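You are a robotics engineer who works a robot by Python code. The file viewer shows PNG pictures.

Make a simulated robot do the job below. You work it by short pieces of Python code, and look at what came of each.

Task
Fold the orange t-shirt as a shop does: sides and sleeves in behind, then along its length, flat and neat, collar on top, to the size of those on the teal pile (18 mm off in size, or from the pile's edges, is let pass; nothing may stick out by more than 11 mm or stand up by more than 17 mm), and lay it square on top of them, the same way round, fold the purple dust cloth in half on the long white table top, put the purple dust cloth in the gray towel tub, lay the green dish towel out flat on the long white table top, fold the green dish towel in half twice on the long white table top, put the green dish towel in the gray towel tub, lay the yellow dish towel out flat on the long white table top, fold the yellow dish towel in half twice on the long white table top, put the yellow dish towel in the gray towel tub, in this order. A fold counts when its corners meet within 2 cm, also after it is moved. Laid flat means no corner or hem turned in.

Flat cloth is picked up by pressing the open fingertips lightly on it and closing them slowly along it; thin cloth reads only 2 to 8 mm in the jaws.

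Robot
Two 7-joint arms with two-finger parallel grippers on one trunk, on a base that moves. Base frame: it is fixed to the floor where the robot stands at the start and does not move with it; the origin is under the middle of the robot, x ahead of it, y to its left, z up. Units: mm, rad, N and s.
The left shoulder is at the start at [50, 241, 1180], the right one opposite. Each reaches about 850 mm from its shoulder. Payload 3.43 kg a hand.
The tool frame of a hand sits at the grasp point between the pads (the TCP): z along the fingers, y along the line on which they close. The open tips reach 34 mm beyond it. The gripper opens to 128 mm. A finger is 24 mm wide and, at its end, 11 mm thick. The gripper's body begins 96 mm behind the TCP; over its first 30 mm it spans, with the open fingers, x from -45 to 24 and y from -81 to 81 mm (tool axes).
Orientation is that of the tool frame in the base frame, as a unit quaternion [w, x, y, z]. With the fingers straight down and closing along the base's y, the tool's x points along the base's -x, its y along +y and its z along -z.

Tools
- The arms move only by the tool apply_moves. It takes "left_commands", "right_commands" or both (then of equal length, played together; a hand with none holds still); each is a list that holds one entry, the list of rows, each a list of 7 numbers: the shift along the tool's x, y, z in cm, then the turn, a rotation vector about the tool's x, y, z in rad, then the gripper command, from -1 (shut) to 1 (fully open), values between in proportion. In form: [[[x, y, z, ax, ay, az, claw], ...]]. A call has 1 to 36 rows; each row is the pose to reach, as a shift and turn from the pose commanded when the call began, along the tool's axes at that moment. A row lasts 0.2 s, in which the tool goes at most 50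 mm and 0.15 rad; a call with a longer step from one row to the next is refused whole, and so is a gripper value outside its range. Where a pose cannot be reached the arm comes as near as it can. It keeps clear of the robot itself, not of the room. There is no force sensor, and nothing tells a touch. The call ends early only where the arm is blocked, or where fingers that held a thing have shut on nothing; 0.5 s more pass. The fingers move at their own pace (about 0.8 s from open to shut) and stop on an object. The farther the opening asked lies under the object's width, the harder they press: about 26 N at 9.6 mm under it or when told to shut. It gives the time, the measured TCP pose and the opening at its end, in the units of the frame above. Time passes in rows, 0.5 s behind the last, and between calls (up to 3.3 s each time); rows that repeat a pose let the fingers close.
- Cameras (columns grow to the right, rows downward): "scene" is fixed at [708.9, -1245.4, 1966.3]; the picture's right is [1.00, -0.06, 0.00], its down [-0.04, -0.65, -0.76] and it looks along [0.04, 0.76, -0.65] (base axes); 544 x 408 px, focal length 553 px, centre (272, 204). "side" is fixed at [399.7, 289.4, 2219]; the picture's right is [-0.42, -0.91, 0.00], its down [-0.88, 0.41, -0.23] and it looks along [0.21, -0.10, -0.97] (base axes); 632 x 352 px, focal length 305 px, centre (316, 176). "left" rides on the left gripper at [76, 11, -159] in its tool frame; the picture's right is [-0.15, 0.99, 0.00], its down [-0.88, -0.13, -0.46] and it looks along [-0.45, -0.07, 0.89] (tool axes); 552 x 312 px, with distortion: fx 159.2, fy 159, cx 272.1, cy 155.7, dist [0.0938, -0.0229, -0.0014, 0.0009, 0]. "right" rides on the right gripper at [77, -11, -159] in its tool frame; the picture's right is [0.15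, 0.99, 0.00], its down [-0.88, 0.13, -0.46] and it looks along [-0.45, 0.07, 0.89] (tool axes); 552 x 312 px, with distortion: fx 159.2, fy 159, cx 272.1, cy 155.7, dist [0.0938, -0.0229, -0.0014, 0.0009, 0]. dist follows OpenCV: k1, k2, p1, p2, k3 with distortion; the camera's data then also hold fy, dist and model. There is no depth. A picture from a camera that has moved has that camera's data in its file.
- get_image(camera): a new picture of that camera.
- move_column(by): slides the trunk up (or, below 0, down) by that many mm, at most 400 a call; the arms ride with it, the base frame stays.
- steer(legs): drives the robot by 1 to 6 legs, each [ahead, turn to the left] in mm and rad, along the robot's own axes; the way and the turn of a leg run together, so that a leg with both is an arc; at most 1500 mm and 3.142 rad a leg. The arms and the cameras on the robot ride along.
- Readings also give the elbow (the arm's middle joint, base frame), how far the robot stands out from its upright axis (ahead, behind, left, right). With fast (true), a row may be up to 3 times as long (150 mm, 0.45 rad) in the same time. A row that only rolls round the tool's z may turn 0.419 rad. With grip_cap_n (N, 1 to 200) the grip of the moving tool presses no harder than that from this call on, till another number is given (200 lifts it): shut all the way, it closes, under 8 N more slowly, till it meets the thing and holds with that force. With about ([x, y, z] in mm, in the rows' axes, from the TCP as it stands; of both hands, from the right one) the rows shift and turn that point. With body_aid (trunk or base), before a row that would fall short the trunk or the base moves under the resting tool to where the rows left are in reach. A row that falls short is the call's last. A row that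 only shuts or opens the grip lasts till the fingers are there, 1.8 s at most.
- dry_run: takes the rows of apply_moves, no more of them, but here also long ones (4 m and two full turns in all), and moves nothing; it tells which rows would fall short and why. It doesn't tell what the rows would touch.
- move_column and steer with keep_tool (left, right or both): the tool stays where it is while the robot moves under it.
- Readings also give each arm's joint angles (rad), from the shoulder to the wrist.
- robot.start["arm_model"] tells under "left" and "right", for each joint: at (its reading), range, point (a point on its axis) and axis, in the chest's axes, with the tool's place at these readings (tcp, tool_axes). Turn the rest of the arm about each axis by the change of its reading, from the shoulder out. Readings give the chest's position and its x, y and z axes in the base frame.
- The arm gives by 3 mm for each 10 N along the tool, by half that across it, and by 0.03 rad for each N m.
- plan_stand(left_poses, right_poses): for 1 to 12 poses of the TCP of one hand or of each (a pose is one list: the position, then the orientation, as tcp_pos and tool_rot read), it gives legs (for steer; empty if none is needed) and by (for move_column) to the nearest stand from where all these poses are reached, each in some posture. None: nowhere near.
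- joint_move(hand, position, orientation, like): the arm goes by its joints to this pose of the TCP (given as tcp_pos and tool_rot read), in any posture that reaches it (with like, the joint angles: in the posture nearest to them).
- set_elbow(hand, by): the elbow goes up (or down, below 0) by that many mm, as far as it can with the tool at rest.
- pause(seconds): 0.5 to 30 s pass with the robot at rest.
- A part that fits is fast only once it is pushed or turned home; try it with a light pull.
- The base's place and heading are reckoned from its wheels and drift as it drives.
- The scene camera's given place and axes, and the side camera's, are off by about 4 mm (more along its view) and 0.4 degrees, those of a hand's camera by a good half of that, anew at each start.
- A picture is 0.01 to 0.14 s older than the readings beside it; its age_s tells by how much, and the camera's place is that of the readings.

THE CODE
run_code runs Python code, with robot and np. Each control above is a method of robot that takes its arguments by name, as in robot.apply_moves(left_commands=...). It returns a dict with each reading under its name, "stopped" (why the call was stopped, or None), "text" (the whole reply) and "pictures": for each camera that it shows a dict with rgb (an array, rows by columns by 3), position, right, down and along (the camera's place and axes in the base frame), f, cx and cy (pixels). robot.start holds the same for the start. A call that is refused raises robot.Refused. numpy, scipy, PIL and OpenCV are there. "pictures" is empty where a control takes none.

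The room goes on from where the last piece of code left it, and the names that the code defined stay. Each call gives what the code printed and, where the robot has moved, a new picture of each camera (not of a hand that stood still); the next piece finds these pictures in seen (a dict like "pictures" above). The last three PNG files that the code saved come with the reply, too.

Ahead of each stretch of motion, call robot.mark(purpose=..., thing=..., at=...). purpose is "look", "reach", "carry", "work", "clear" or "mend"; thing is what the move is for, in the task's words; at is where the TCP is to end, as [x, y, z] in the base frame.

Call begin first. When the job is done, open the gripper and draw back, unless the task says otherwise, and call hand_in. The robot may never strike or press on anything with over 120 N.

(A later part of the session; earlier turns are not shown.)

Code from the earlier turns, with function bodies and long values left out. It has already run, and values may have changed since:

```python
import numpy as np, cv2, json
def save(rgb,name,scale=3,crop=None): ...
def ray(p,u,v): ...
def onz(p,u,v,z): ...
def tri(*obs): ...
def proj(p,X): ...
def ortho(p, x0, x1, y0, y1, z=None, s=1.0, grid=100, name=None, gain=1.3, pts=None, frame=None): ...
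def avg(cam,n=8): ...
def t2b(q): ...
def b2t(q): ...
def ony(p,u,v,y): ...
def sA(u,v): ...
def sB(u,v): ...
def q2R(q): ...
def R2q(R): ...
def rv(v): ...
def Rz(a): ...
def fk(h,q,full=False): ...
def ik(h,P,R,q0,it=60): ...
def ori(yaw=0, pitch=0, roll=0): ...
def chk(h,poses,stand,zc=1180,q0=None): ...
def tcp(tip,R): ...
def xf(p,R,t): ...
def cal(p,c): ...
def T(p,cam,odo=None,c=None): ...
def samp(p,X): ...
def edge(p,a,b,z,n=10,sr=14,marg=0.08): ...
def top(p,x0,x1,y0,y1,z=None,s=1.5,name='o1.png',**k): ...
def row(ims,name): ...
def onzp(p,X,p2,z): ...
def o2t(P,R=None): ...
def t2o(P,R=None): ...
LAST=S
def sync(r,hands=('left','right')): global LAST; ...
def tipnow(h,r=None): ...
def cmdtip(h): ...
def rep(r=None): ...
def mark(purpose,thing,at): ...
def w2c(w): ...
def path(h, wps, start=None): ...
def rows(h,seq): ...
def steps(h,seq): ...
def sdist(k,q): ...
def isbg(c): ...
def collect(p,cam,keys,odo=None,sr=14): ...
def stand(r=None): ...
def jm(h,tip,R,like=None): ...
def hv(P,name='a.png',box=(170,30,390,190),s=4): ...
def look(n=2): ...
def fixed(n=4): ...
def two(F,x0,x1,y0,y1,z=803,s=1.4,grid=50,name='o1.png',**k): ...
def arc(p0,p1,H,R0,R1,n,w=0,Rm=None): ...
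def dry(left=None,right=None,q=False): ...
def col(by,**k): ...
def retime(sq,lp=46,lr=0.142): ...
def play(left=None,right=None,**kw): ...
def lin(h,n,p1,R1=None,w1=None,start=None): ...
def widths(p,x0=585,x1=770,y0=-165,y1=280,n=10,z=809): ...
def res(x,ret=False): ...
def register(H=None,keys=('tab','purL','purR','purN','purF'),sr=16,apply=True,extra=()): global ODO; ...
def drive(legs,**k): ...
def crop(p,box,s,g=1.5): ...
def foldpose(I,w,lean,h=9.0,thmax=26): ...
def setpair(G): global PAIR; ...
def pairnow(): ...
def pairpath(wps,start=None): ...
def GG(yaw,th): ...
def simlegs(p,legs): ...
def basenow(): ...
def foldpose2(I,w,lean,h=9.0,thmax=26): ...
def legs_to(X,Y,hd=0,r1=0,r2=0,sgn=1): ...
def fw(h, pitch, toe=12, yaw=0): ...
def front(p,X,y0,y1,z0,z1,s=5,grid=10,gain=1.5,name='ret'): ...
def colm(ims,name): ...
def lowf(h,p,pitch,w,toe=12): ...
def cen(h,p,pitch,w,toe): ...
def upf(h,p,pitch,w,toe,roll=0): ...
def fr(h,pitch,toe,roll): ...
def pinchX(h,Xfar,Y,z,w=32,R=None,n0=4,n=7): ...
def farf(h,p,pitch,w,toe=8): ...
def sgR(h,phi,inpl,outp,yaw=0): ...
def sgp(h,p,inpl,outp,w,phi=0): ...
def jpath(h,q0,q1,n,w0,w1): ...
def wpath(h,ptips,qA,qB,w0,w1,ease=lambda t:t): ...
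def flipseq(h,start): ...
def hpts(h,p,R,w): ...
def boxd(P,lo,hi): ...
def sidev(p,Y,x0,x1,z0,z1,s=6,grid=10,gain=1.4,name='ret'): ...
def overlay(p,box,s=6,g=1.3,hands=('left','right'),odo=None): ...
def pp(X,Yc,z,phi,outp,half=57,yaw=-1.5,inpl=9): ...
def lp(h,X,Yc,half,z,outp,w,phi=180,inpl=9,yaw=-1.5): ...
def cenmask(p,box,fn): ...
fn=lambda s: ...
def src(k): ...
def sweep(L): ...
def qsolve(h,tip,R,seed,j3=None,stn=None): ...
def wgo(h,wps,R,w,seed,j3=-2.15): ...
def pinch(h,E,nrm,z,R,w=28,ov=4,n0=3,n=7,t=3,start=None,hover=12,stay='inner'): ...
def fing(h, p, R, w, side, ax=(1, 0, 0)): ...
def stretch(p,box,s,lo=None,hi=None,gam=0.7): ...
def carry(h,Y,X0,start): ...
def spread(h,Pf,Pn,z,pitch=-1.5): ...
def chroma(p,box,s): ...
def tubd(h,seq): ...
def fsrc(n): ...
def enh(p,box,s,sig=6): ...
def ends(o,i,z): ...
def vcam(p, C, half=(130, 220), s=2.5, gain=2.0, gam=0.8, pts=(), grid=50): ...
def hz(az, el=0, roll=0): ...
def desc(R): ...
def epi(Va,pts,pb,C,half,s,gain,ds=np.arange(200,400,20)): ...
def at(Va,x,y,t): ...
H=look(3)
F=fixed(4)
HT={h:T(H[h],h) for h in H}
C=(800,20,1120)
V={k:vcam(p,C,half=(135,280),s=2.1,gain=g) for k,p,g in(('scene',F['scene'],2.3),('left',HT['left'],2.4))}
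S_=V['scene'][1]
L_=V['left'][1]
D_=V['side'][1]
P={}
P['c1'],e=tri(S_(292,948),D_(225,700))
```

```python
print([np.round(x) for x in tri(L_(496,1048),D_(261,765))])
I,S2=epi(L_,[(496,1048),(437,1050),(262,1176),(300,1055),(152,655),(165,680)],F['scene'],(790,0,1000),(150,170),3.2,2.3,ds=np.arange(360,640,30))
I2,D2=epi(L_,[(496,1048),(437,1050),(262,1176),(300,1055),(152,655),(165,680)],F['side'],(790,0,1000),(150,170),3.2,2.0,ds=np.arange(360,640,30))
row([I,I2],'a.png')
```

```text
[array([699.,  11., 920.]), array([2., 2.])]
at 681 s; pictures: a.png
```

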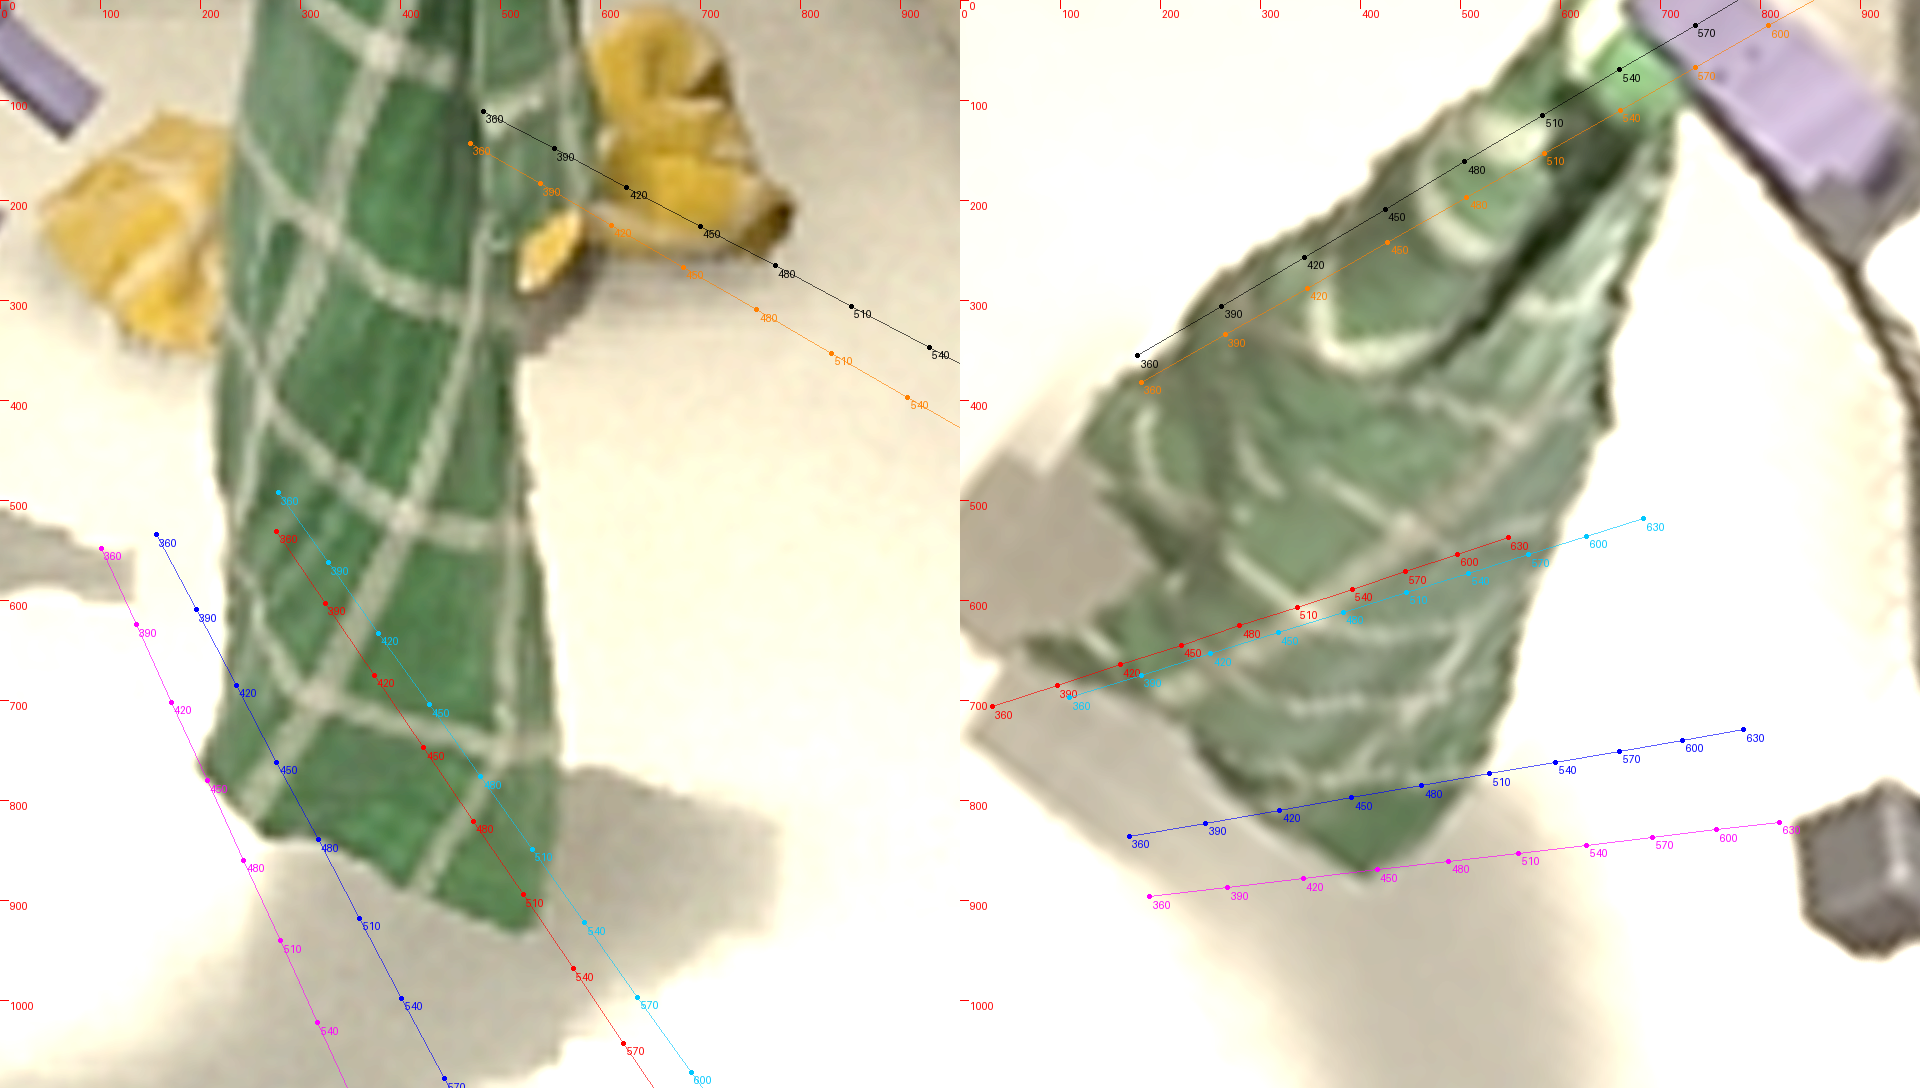

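```python
P['B'],e=tri(S_(307,1072),L_(247,1048));print(P['B'].round(),e)
g0=cmdtip('right')[0];print('long hem',np.linalg.norm(P['B']-g0))
for z in(P['B'][2],P['B'][2]+5): 
    o,d=ray(*S_(235,1042));print(z,(o+d*(z-o[2])/d[2]).round())
Rr2=hz(105,27,-110)
rr=path('right',[(22,(570,130,1475),Rr2,0)])
RLq=hz(-100,0,0)
l=path('left',[(8,(690,320,990),hz(-60,20,-55),70),(14,(660,275,985),RLq,70)])
st,zc=stand()
_=chk('left',[(tcp(*x[:2]),x[1]) for x in l[3::3]+[((635,110,985),RLq)]],st,zc,LAST['left_joint angles'])
_=chk('right',[(tcp(*x[:2]),x[1]) for x in rr[3::3]],st,zc,LAST['right_joint angles'])
dry(l,rr)
```

```text
[820. -16. 867.] [20.7, 20.7]
long hem 564.4938660128724
867.4579455308891 [770.  -0. 867.]
872.4579455308891 [768.  -6. 872.]
left [ 668.  303. 1011.] err 0.0 0.0 q [ 1.85  1.21 -2.24  2.21  0.29 -0.25 -0.59] elb [ 354.  673. 1235.]
left [ 672.  343. 1003.] err 0.0 0.0 q [ 1.78  1.3  -2.23  1.97  0.1   0.28 -0.88] elb [ 331.  683. 1221.]
left [675. 348. 997.] err 0.0 0.0 q [ 1.5   1.26 -2.    1.76  0.17  0.6  -1.27] elb [ 345.  678. 1196.]
left [673. 340. 991.] err 0.0 0.0 q [ 1.33  1.13 -1.9   1.52  0.21  0.93 -1.63] elb [ 377.  660. 1172.]
left [670. 327. 987.] err 0.0 0.0 q [ 1.26  0.97 -1.84  1.28  0.17  1.22 -1.87] elb [ 413.  632. 1150.]
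left [667. 314. 985.] err 0.0 0.0 q [ 1.24  0.84 -1.81  1.09  0.11  1.41 -2.03] elb [ 440.  605. 1137.]
left [666. 308. 985.] err 0.0 0.0 q [ 1.24  0.79 -1.8   1.03  0.08  1.48 -2.09] elb [ 450.  592. 1133.]
left [641. 143. 985.] err 0.0 0.0 q [ 1.23  0.62 -1.77  1.31  0.11  1.03 -2.11] elb [ 478.  550. 1120.]
right [ 747.   15. 1453.] err 0.0 0.0 q [ 2.25  0.58 -1.36  1.24 -1.38  1.33 -1.67] elb [ 426. -249. 1386.]
right [ 717.   26. 1459.] err 0.0 0.0 q [ 2.21  0.62 -1.27  1.25 -1.24  1.35 -1.84] elb [ 426. -260. 1374.]
right [ 681.   42. 1467.] err 0.0 0.0 q [ 2.15  0.63 -1.16  1.21 -1.06  1.41 -2.05] elb [ 433. -262. 1364.]
right [ 643.   61. 1475.] err 0.0 0.0 q [ 2.1   0.58 -1.07  1.14 -0.89  1.5  -2.25] elb [ 445. -250. 1358.]
right [ 611.   80. 1483.] err 0.0 0.0 q [ 2.07  0.5  -1.    1.04 -0.76  1.61 -2.41] elb [ 459. -229. 1358.]
right [ 587.   95. 1488.] err 0.0 0.0 q [ 2.06  0.42 -0.96  0.96 -0.68  1.69 -2.5 ] elb [ 469. -207. 1360.]
right [ 578.  101. 1490.] err 0.0 0.0 q [ 2.07  0.39 -0.96  0.93 -0.65  1.72 -2.54] elb [ 471. -198. 1362.]
left steps (np.float64(16.1), 0.154) right steps (np.float64(14.2), 0.095) every row is in reach
at 681 s; pictures: scene, side
```

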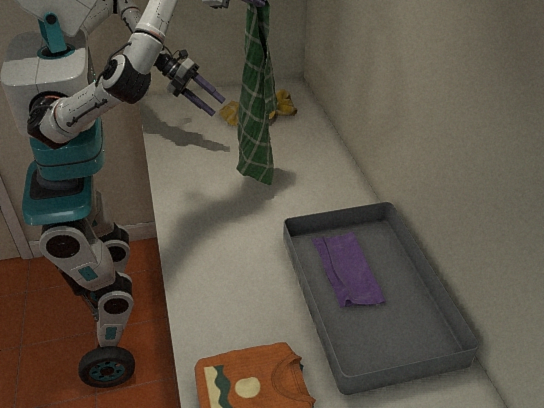

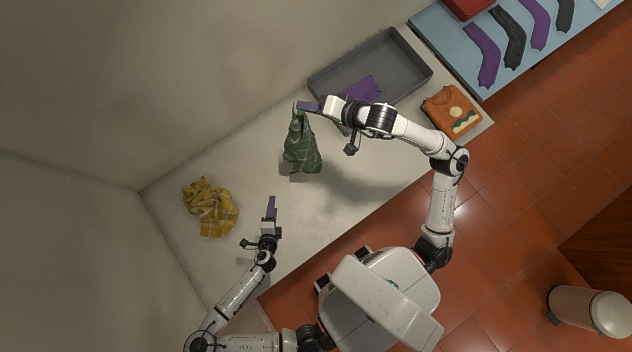

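```python
rr=path('right',[(24,(572,95,1478),Rr2,0)])
l=path('left',[(9,(725,265,990),hz(-60,20,-55),70),(15,(668,240,985),RLq,70)])
qs=chk('left',[(tcp(*x[:2]),x[1]) for x in l[3::4]],st,zc,LAST['left_joint angles'])
assert dry(l,rr)
mark('carry','green dish towel',(580,66,1493))
play(l,rr)
H=look(2)
```

```text
left [ 682.  273. 1013.] err 0.0 0.0 q [ 1.79  1.08 -2.15  2.19  0.3  -0.37 -0.46] elb [ 390.  654. 1238.]
left [ 706.  291. 1003.] err 0.0 0.0 q [ 1.57  1.13 -1.98  1.9  -0.03  0.17 -0.72] elb [ 380.  661. 1205.]
left [707. 293. 995.] err 0.0 0.0 q [ 1.17  1.09 -1.59  1.65 -0.05  0.56 -1.16] elb [ 380.  654. 1151.]
left [694. 287. 989.] err 0.0 0.0 q [ 1.04  0.95 -1.45  1.37 -0.07  0.99 -1.56] elb [ 403.  627. 1115.]
left [681. 278. 986.] err 0.0 0.0 q [ 1.03  0.79 -1.41  1.13 -0.15  1.31 -1.82] elb [ 432.  594. 1097.]
left [674. 273. 985.] err 0.0 0.0 q [ 1.05  0.73 -1.4   1.04 -0.19  1.42 -1.93] elb [ 444.  579. 1094.]
left steps (np.float64(8.8), 0.138) right steps (np.float64(12.2), 0.087) every row is in reach
t 685.9 stopped None | base [175. 152.] -0.9 chest z 1213.9
  left tip [667.6 239.5 984.9] err [-0.4 -0.5 -0.1] w 69.8 q [ 1.09  0.74 -1.49  1.04 -0.12  1.41 -1.97] elb [ 447.  580. 1102.]
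  right tip [ 571.6   95.  1477.5] err [-0.4 -0.  -0.5] w 1.9 q [ 2.06  0.43 -0.91  0.9  -0.66  1.8  -2.54] elb [ 468. -210. 1359.]
at 686 s; pictures: scene, right, left, side
```

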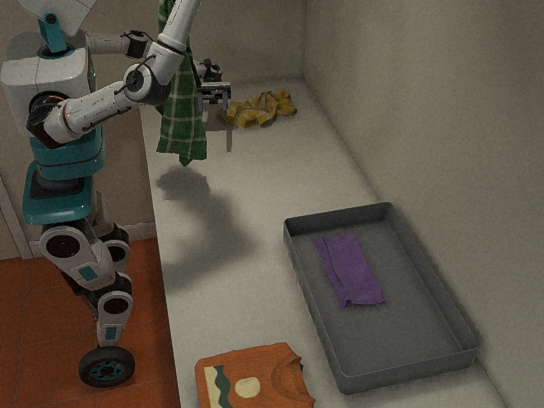

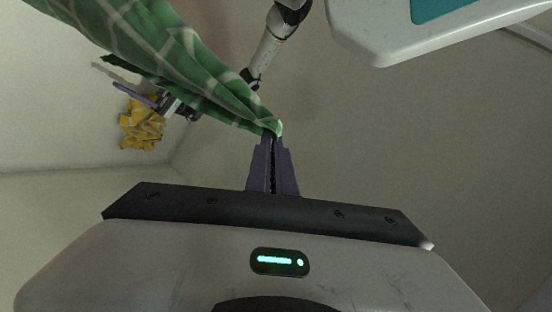

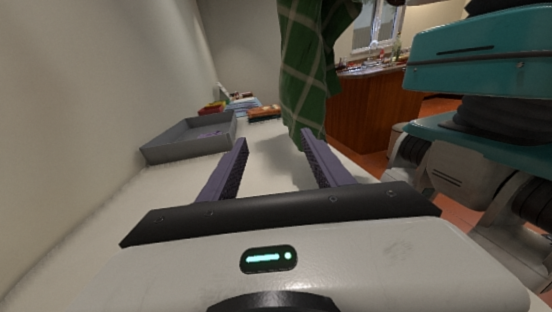

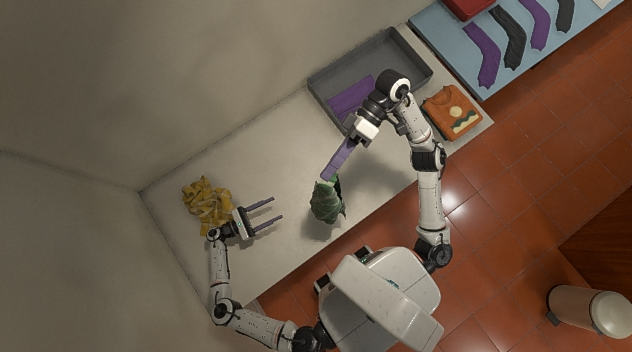

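```python
H=look(8);F=fixed(8);HT={h:T(H[h],h) for h in H};print(H['left']['sd'],F['scene'].get('sd'))
C=(590,95,1030)
V={k:vcam(p,C,half=(130,170),s=2.4,gain=g) for k,p,g in(('scene',F['scene'],2.3),('left',HT['left'],2.4),('side',F['side'],2.0))}
row([V[k][0] for k in V],'a.png')
```

```text
2.4041471985688143 2.2015045032784504
at 686 s; pictures: a.png
```

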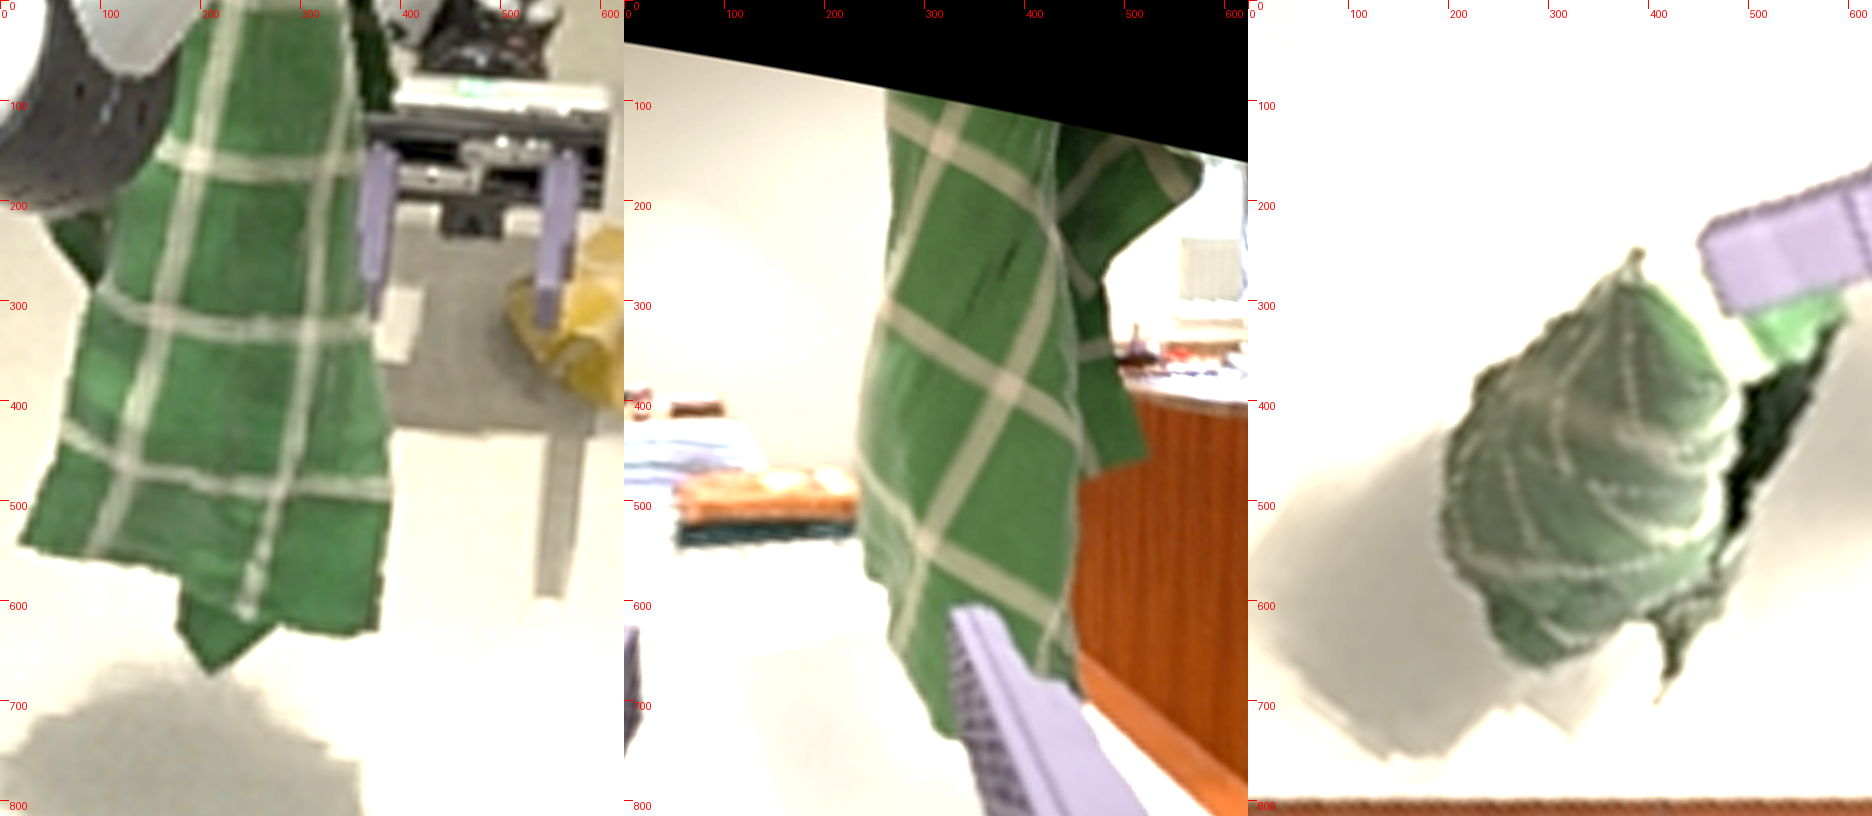

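```python
H=look(4);F=fixed(6);HT={h:T(H[h],h) for h in H};print(H['left']['sd'],F['scene'].get('sd'))
V={k:vcam(p,C,half=(130,170),s=2.4,gain=g) for k,p,g in(('scene',F['scene'],2.3),('left',HT['left'],2.4),('side',F['side'],2.0))}
S_=V['scene'][1];L_=V['left'][1];D_=V['side'][1]
P={}
for nm,o in dict(B=(S_(18,545),L_(523,455),D_(410,703)),s1=(S_(100,555),L_(468,475)),l1=(S_(62,432),L_(490,348)),fold=(S_(378,630),L_(245,575))).items():
    P[nm],e=tri(*o);print(nm,P[nm].round(),e,round(np.linalg.norm(P[nm]-cmdtip('right')[0])))
row([V[k][0] for k in V],'a.png')
row([stretch(H['right'],(10,0,330,170),3,3,120),stretch(F['scene'],(130,0,250,180),4,10,150)],'b.png')
```

```text
4.257133198635815 2.121060465497252
B [466.  51. 999.] [0.9, 1.7, 2.3] 493
s1 [498.  54. 990.] [1.2, 1.2] 495
l1 [ 485.   51. 1053.] [0.7, 0.7] 436
fold [612.  50. 948.] [2.3, 2.3] 534
at 686 s; pictures: a.png, b.png
```

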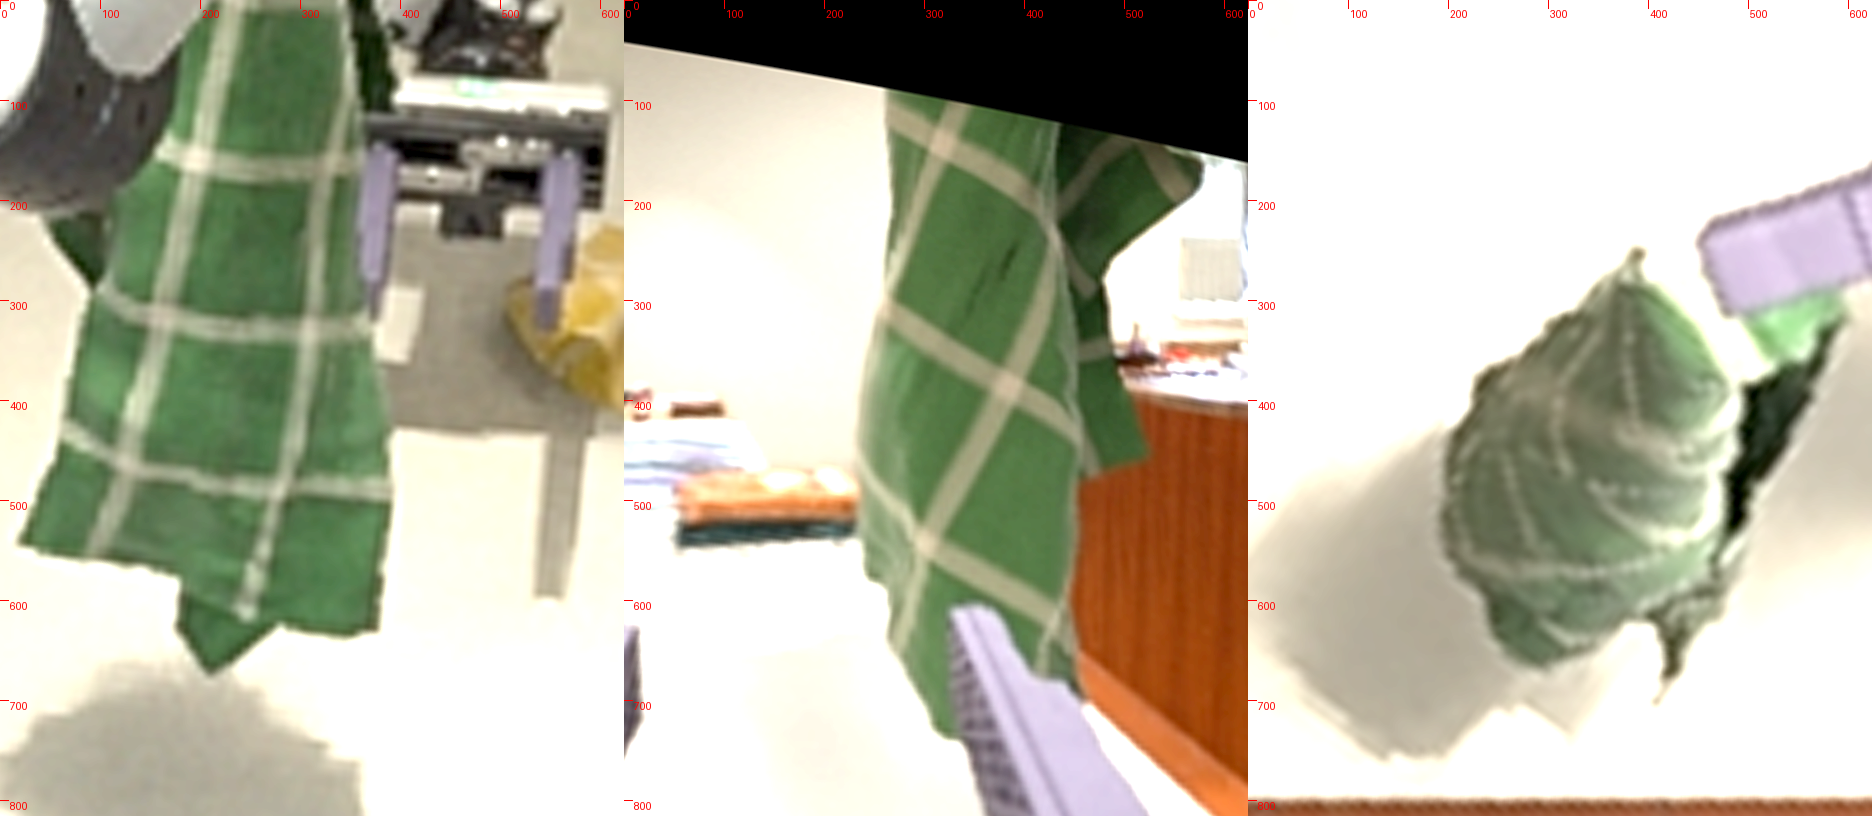

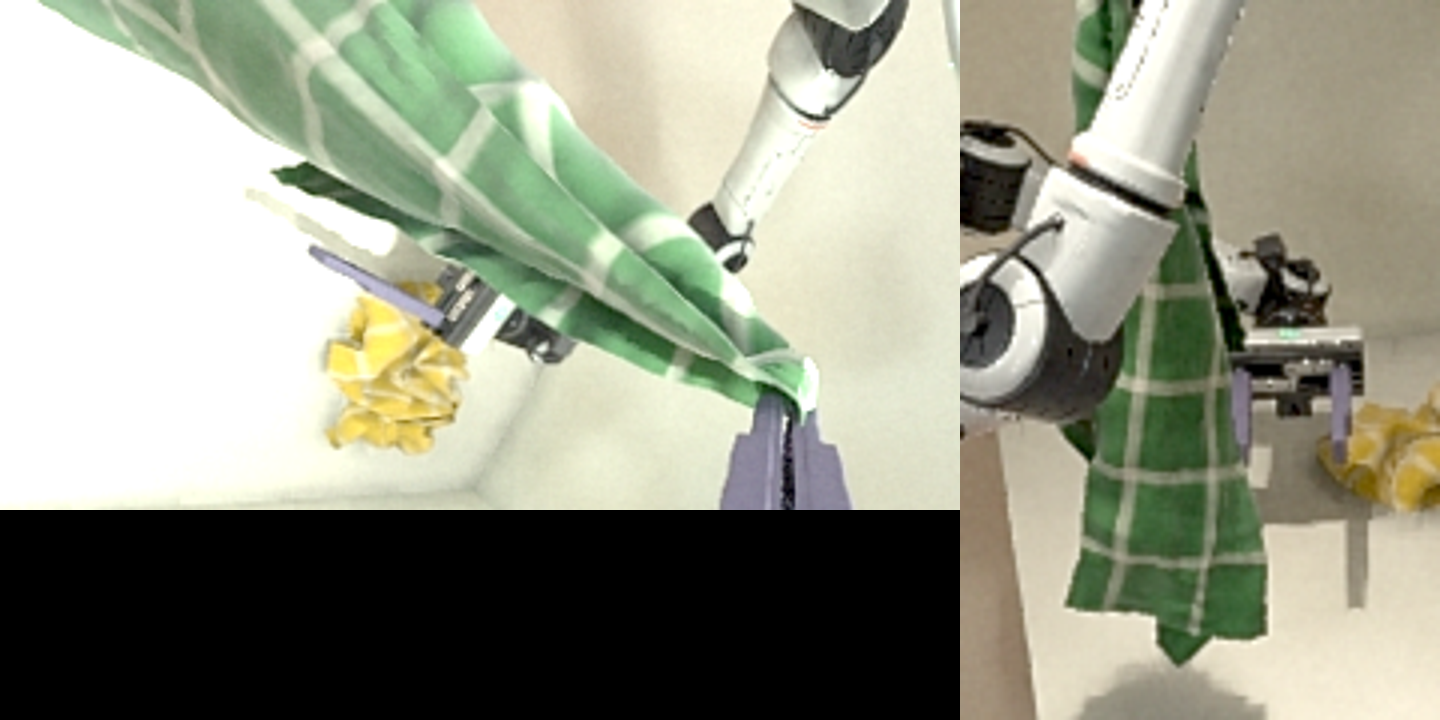

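```python
Rr3=hz(35,18,-110)
rr=path('right',[(24,(885,130,1435),Rr3,0)])
l=path('left',[(6,(690,290,985),hz(-80,0,0),70),(10,(690,275,975),hz(-40,0,0),70),(11,(680,150,968),hz(-8,0,0),70)])
qs=chk('left',[(tcp(*x[:2]),x[1]) for x in l[2::4]],st,zc,LAST['left_joint angles'])
qs=chk('right',[(tcp(*x[:2]),x[1]) for x in rr[3::5]],st,zc,LAST['right_joint angles'])
assert dry(l,rr)
mark('mend','green dish towel corner',(646,155,968))
play(l,rr)
H=look(2)
```

```text
left [681. 299. 985.] err 0.0 0.0 q [ 1.05  0.84 -1.46  1.13 -0.09  1.31 -1.98] elb [ 425.  605. 1105.]
left [682. 323. 985.] err 0.0 0.0 q [ 0.92  1.05 -1.39  1.43  0.04  0.97 -2.09] elb [ 371.  647. 1113.]
left [673. 315. 981.] err 0.0 0.0 q [ 0.68  1.17 -1.23  1.76  0.32  0.57 -2.41] elb [ 325.  667. 1109.]
left [665. 301. 976.] err 0.1 0.0 q [ 0.1   1.01 -0.65  2.    0.64  0.18 -2.94] elb [ 265.  647. 1041.]
left [658. 264. 972.] err 0.1 0.0 q [-0.2   0.47 -0.34  2.14  0.17 -0.19 -2.95] elb [192. 525. 936.]
left [650. 194. 969.] err 0.1 0.0 q [-0.34 -0.12 -0.41  2.09 -0.49 -0.24 -2.9 ] elb [141. 348. 918.]
left [646. 155. 968.] err 0.2 0.0 q [-0.43 -0.38 -0.45  1.98 -1.18 -0.16 -2.48] elb [124. 269. 947.]
right [ 600.   68. 1490.] err 0.0 0.0 q [ 2.06  0.45 -0.95  0.91 -0.69  1.74 -2.54] elb [ 466. -215. 1358.]
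right [ 667.   75. 1478.] err 0.0 0.0 q [ 2.04  0.5  -1.03  1.   -0.84  1.49 -2.46] elb [ 464. -230. 1348.]
right [ 752.   89. 1464.] err 0.0 0.0 q [ 2.04  0.51 -1.17  1.1  -1.08  1.15 -2.23] elb [ 464. -231. 1346.]
right [ 826.  104. 1451.] err 0.0 0.0 q [ 2.08  0.43 -1.36  1.08 -1.34  0.91 -1.9 ] elb [ 470. -206. 1359.]
right [ 859.  111. 1446.] err 0.0 0.0 q [ 2.1   0.35 -1.45  1.02 -1.47  0.84 -1.74] elb [ 475. -183. 1367.]
left steps (np.float64(18.4), 0.077) right steps (np.float64(17.8), 0.077) every row is in reach
t 693.5 stopped None | base [175. 152.] -0.9 chest z 1213.7
  left tip [679.9 150.  967.9] err [-0.1 -0.  -0.1] w 69.8 q [ 0.04  0.2  -0.95  1.98 -1.2  -0.9  -1.91] elb [254. 436. 908.]
  right tip [ 884.9  129.5 1435.1] err [-0.1 -0.5  0.1] w 1.9 q [ 2.09  0.35 -1.43  1.02 -1.48  0.84 -1.74] elb [ 475. -184. 1365.]
at 694 s; pictures: scene, right, left, side
```

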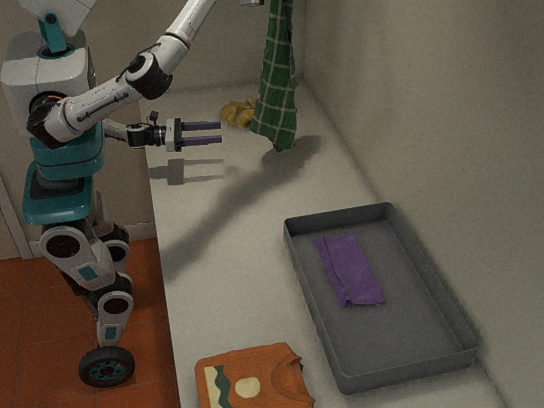

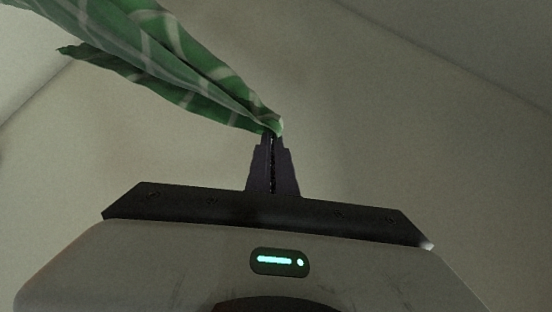

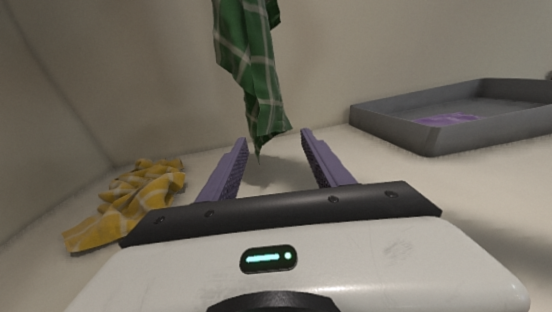

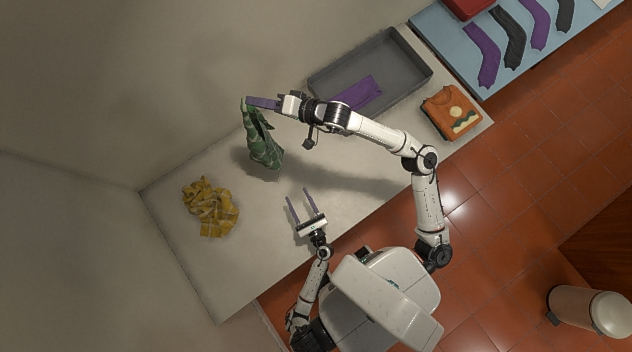

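```python
H=look(6);F=fixed(8);HT={h:T(H[h],h) for h in H};print(H['left']['sd'],F['scene'].get('sd'))
C=(830,125,990)
V={k:vcam(p,C,half=(130,150),s=2.4,gain=g) for k,p,g in(('scene',F['scene'],2.3),('left',HT['left'],2.4),('side',F['side'],2.0))}
row([V[k][0] for k in V],'a.png')
```

```text
7.6198265491414015 2.204951685914574
at 694 s; pictures: a.png
```

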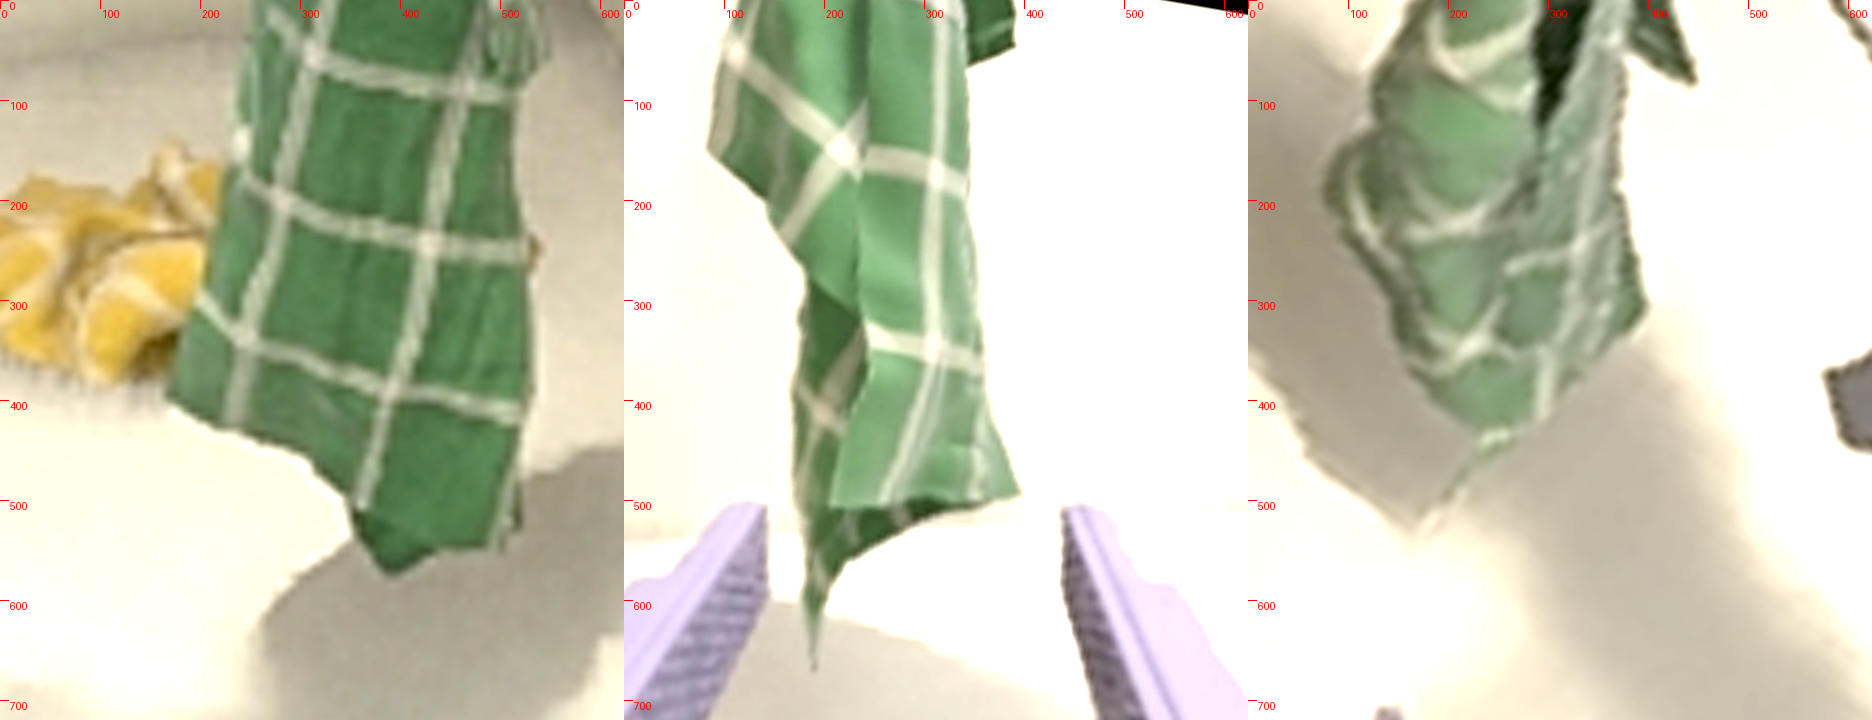

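```python
S_=V['scene'][1];L_=V['left'][1];D_=V['side'][1]
P={};p0,Rq=cmdtip('left')
for nm,o in dict(B=(S_(165,398),L_(206,507),D_(172,535)),s1=(S_(233,428),L_(262,503)),l1=(S_(200,297),L_(245,332)),c1=(S_(245,340),L_(308,352)),s2=(S_(362,508),L_(352,498))).items():
    P[nm],e=tri(*o);print(nm,P[nm].round(),e,'tool',(Rq.T@(P[nm]-p0)).round(),round(np.linalg.norm(P[nm]-cmdtip('right')[0])))
v=P['s1']-P['B'];u=P['l1']-P['B'];v/=np.linalg.norm(v);u/=np.linalg.norm(u);print(u,v,u@v,np.degrees(np.arctan2(v[1],v[0])))
```

```text
B [771. 175. 947.] [5.9, 5.5, 8.8] tool [-21. -38.  87.] 503
s1 [801. 150. 941.] [2.9, 2.9] tool [-27. -16. 120.] 501
l1 [ 789.  155. 1008.] [0.8, 0.8] tool [ 40. -20. 107.] 438
c1 [803. 131. 999.] [1.5, 1.5] tool [ 31.   2. 124.] 444
s2 [847. 105. 925.] [0.8, 0.8] tool [-43.  21. 171.] 512
[ 0.266 -0.303  0.915] [ 0.749 -0.647 -0.144] 0.2641508486224977 -40.80339195923894
at 694 s; pictures: none, as the robot has not moved
```

```python
P['B'],e=tri(S_(165,398),L_(206,507));print(P['B'].round(),e)
v=P['s1']-P['B'];u=P['l1']-P['B'];print(np.linalg.norm(v),np.linalg.norm(u));v/=np.linalg.norm(v);u/=np.linalg.norm(u);print(u,v,u@v,np.degrees(np.arctan2(v[1],v[0])))
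Rq=hz(-38,8,0);tg=P['B']+26*v+18*u
l=path('left',[(6,tg-70*Rq[:,2],Rq,66)])
qs=chk('left',[(tcp(*x[:2]),x[1]) for x in l[1::2]+[(tg,Rq)]],st,zc,LAST['left_joint angles'])
assert dry(l)
mark('reach','green dish towel corner',tg-34*Rq[:,2])
play(l)
H=look(6);F=fixed(8);HT={h:T(H[h],h) for h in H}
C=tg+[0,0,10]
V={k:vcam(p,C,half=(70,80),s=5,gain=g,pts=list(P.values())) for k,p,g in(('scene',F['scene'],2.3),('left',HT['left'],2.2))}
row([V[k][0] for k in V],'a.png')
```

```text
[776. 171. 948.] [2.0, 2.0]
33.17751069253675 63.18043259347841
[ 0.206 -0.249  0.946] [ 0.747 -0.633 -0.206] 0.1167706325781315 -40.27248128091751
left [664. 170. 970.] err 0.0 0.0 q [ 0.1   0.34 -0.89  2.05 -0.93 -0.78 -2.  ] elb [273. 479. 919.]
left [699. 198. 973.] err 0.0 0.0 q [ 0.31  0.63 -0.87  2.05 -0.45 -0.52 -2.06] elb [322. 560. 970.]
left [718. 213. 974.] err 0.0 0.0 q [ 0.48  0.78 -0.95  1.97 -0.22 -0.34 -2.08] elb [ 349.  594. 1012.]
left [773. 170. 965.] err 0.0 0.0 q [ 0.63  0.59 -1.03  1.73 -0.18 -0.31 -2.11] elb [ 397.  546. 1004.]
left steps (np.float64(22.5), 0.13) every row is in reach
t 695.4 stopped None | base [175. 152.] -0.9 chest z 1213.7
  left tip [744.8 192.3 970.1] err [ 0.4 -0.1  0.5] w 66.8 q [ 0.5   0.78 -0.98  1.97 -0.25 -0.34 -2.03] elb [ 352.  596. 1016.]
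  right tip [ 885.1  129.4 1435. ] err [ 0.1 -0.6  0. ] w 1.9 q [ 2.09  0.35 -1.43  1.02 -1.48  0.84 -1.74] elb [ 475. -184. 1365.]
at 696 s; pictures: scene, left, side, a.png
```

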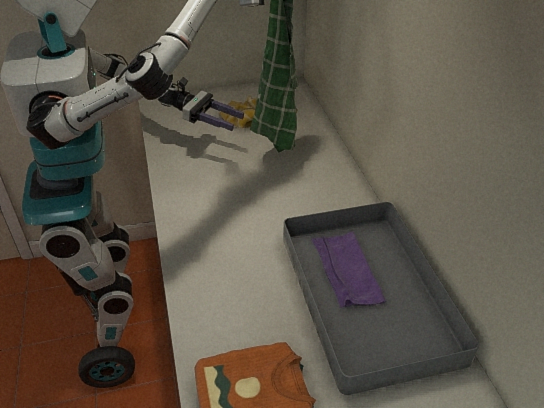

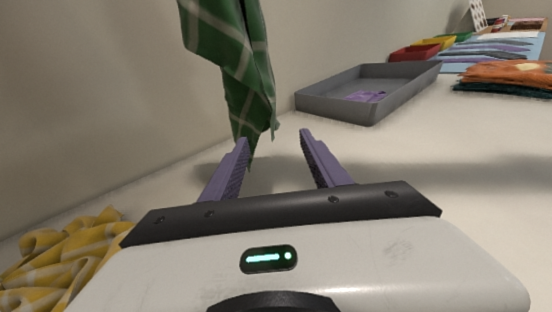

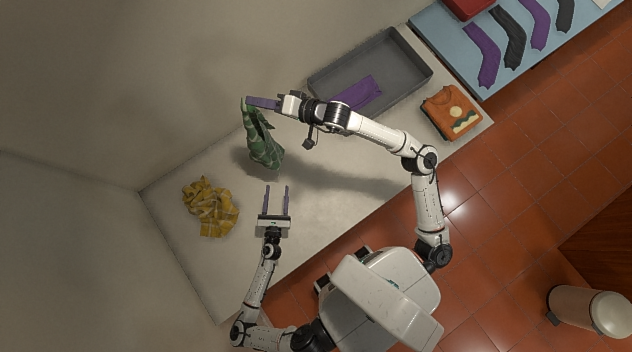

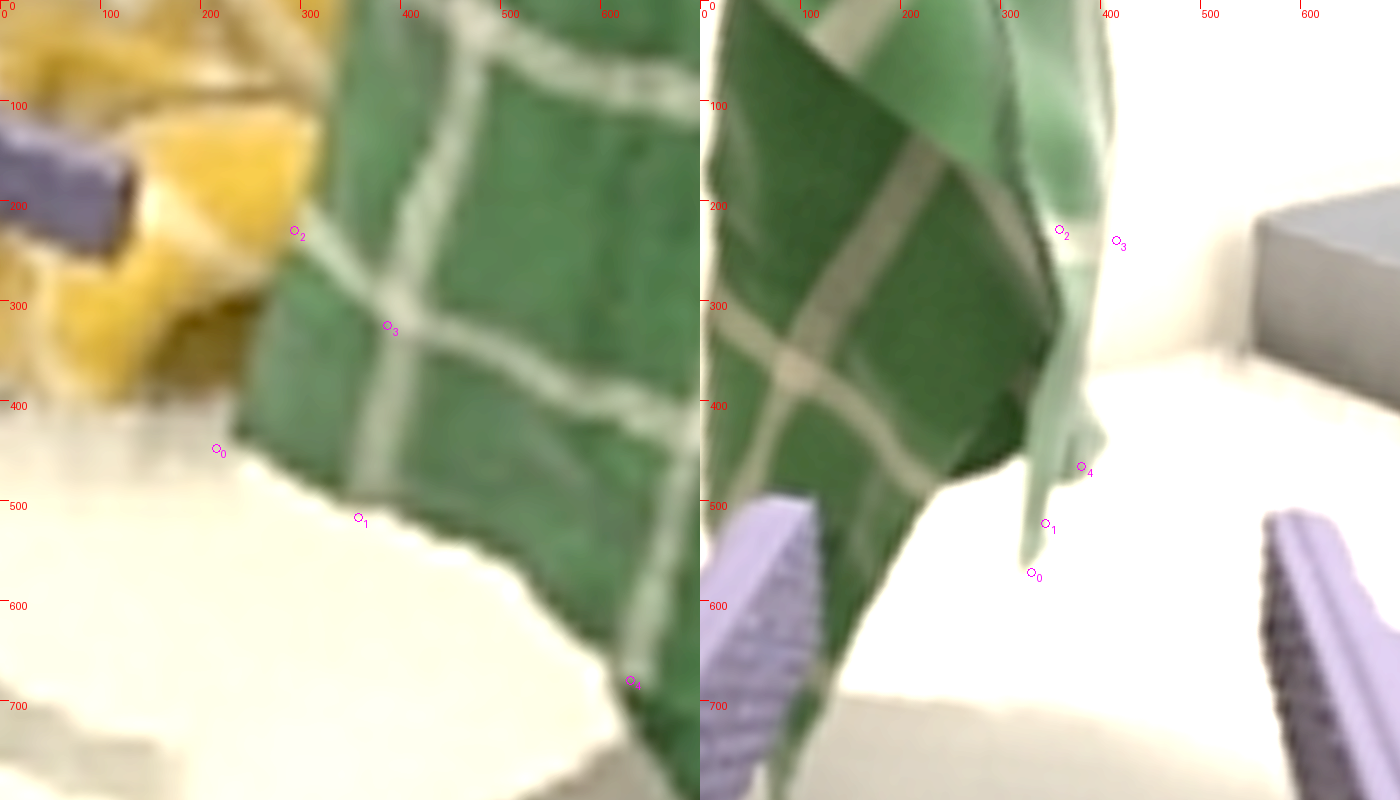

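```python
Bn,e=tri(V['scene'][1](230,437),V['left'][1](325,565));print(Bn.round(1),e)
tg=Bn+26*v+16*u;print((Rq.T@(tg-cmdtip('left')[0])).round())
l=path('left',[(5,tg,Rq,44)]);l+=lin('left',2,tg,Rq,0,start=l[-1])+[(tg,Rq,0)]*2
play(l)
H=look(6);F=fixed(6);HT={h:T(H[h],h) for h in H}
row([stretch(H['left'],(200,40,350,190),5.5,3,140),vcam(F['scene'],tg,half=(80,80),s=5,gain=2.6)[0]],'a.png')
```

```text
[778.3 171.2 949.5] [0.8, 0.8]
[-0. -2. 71.]
t 698.6 stopped None | base [175. 152.] -0.9 chest z 1213.7
  left tip [801.4 150.8 958.8] err [ 0.4  0.1 -0.5] w 1.9 q [ 0.65  0.6  -1.06  1.71 -0.22 -0.3  -2.05] elb [ 399.  547. 1008.]
  right tip [ 885.2  129.4 1434.9] err [ 0.2 -0.6 -0.1] w 1.9 q [ 2.09  0.35 -1.43  1.02 -1.48  0.84 -1.74] elb [ 475. -184. 1365.]
at 699 s; pictures: scene, left, side, a.png
```

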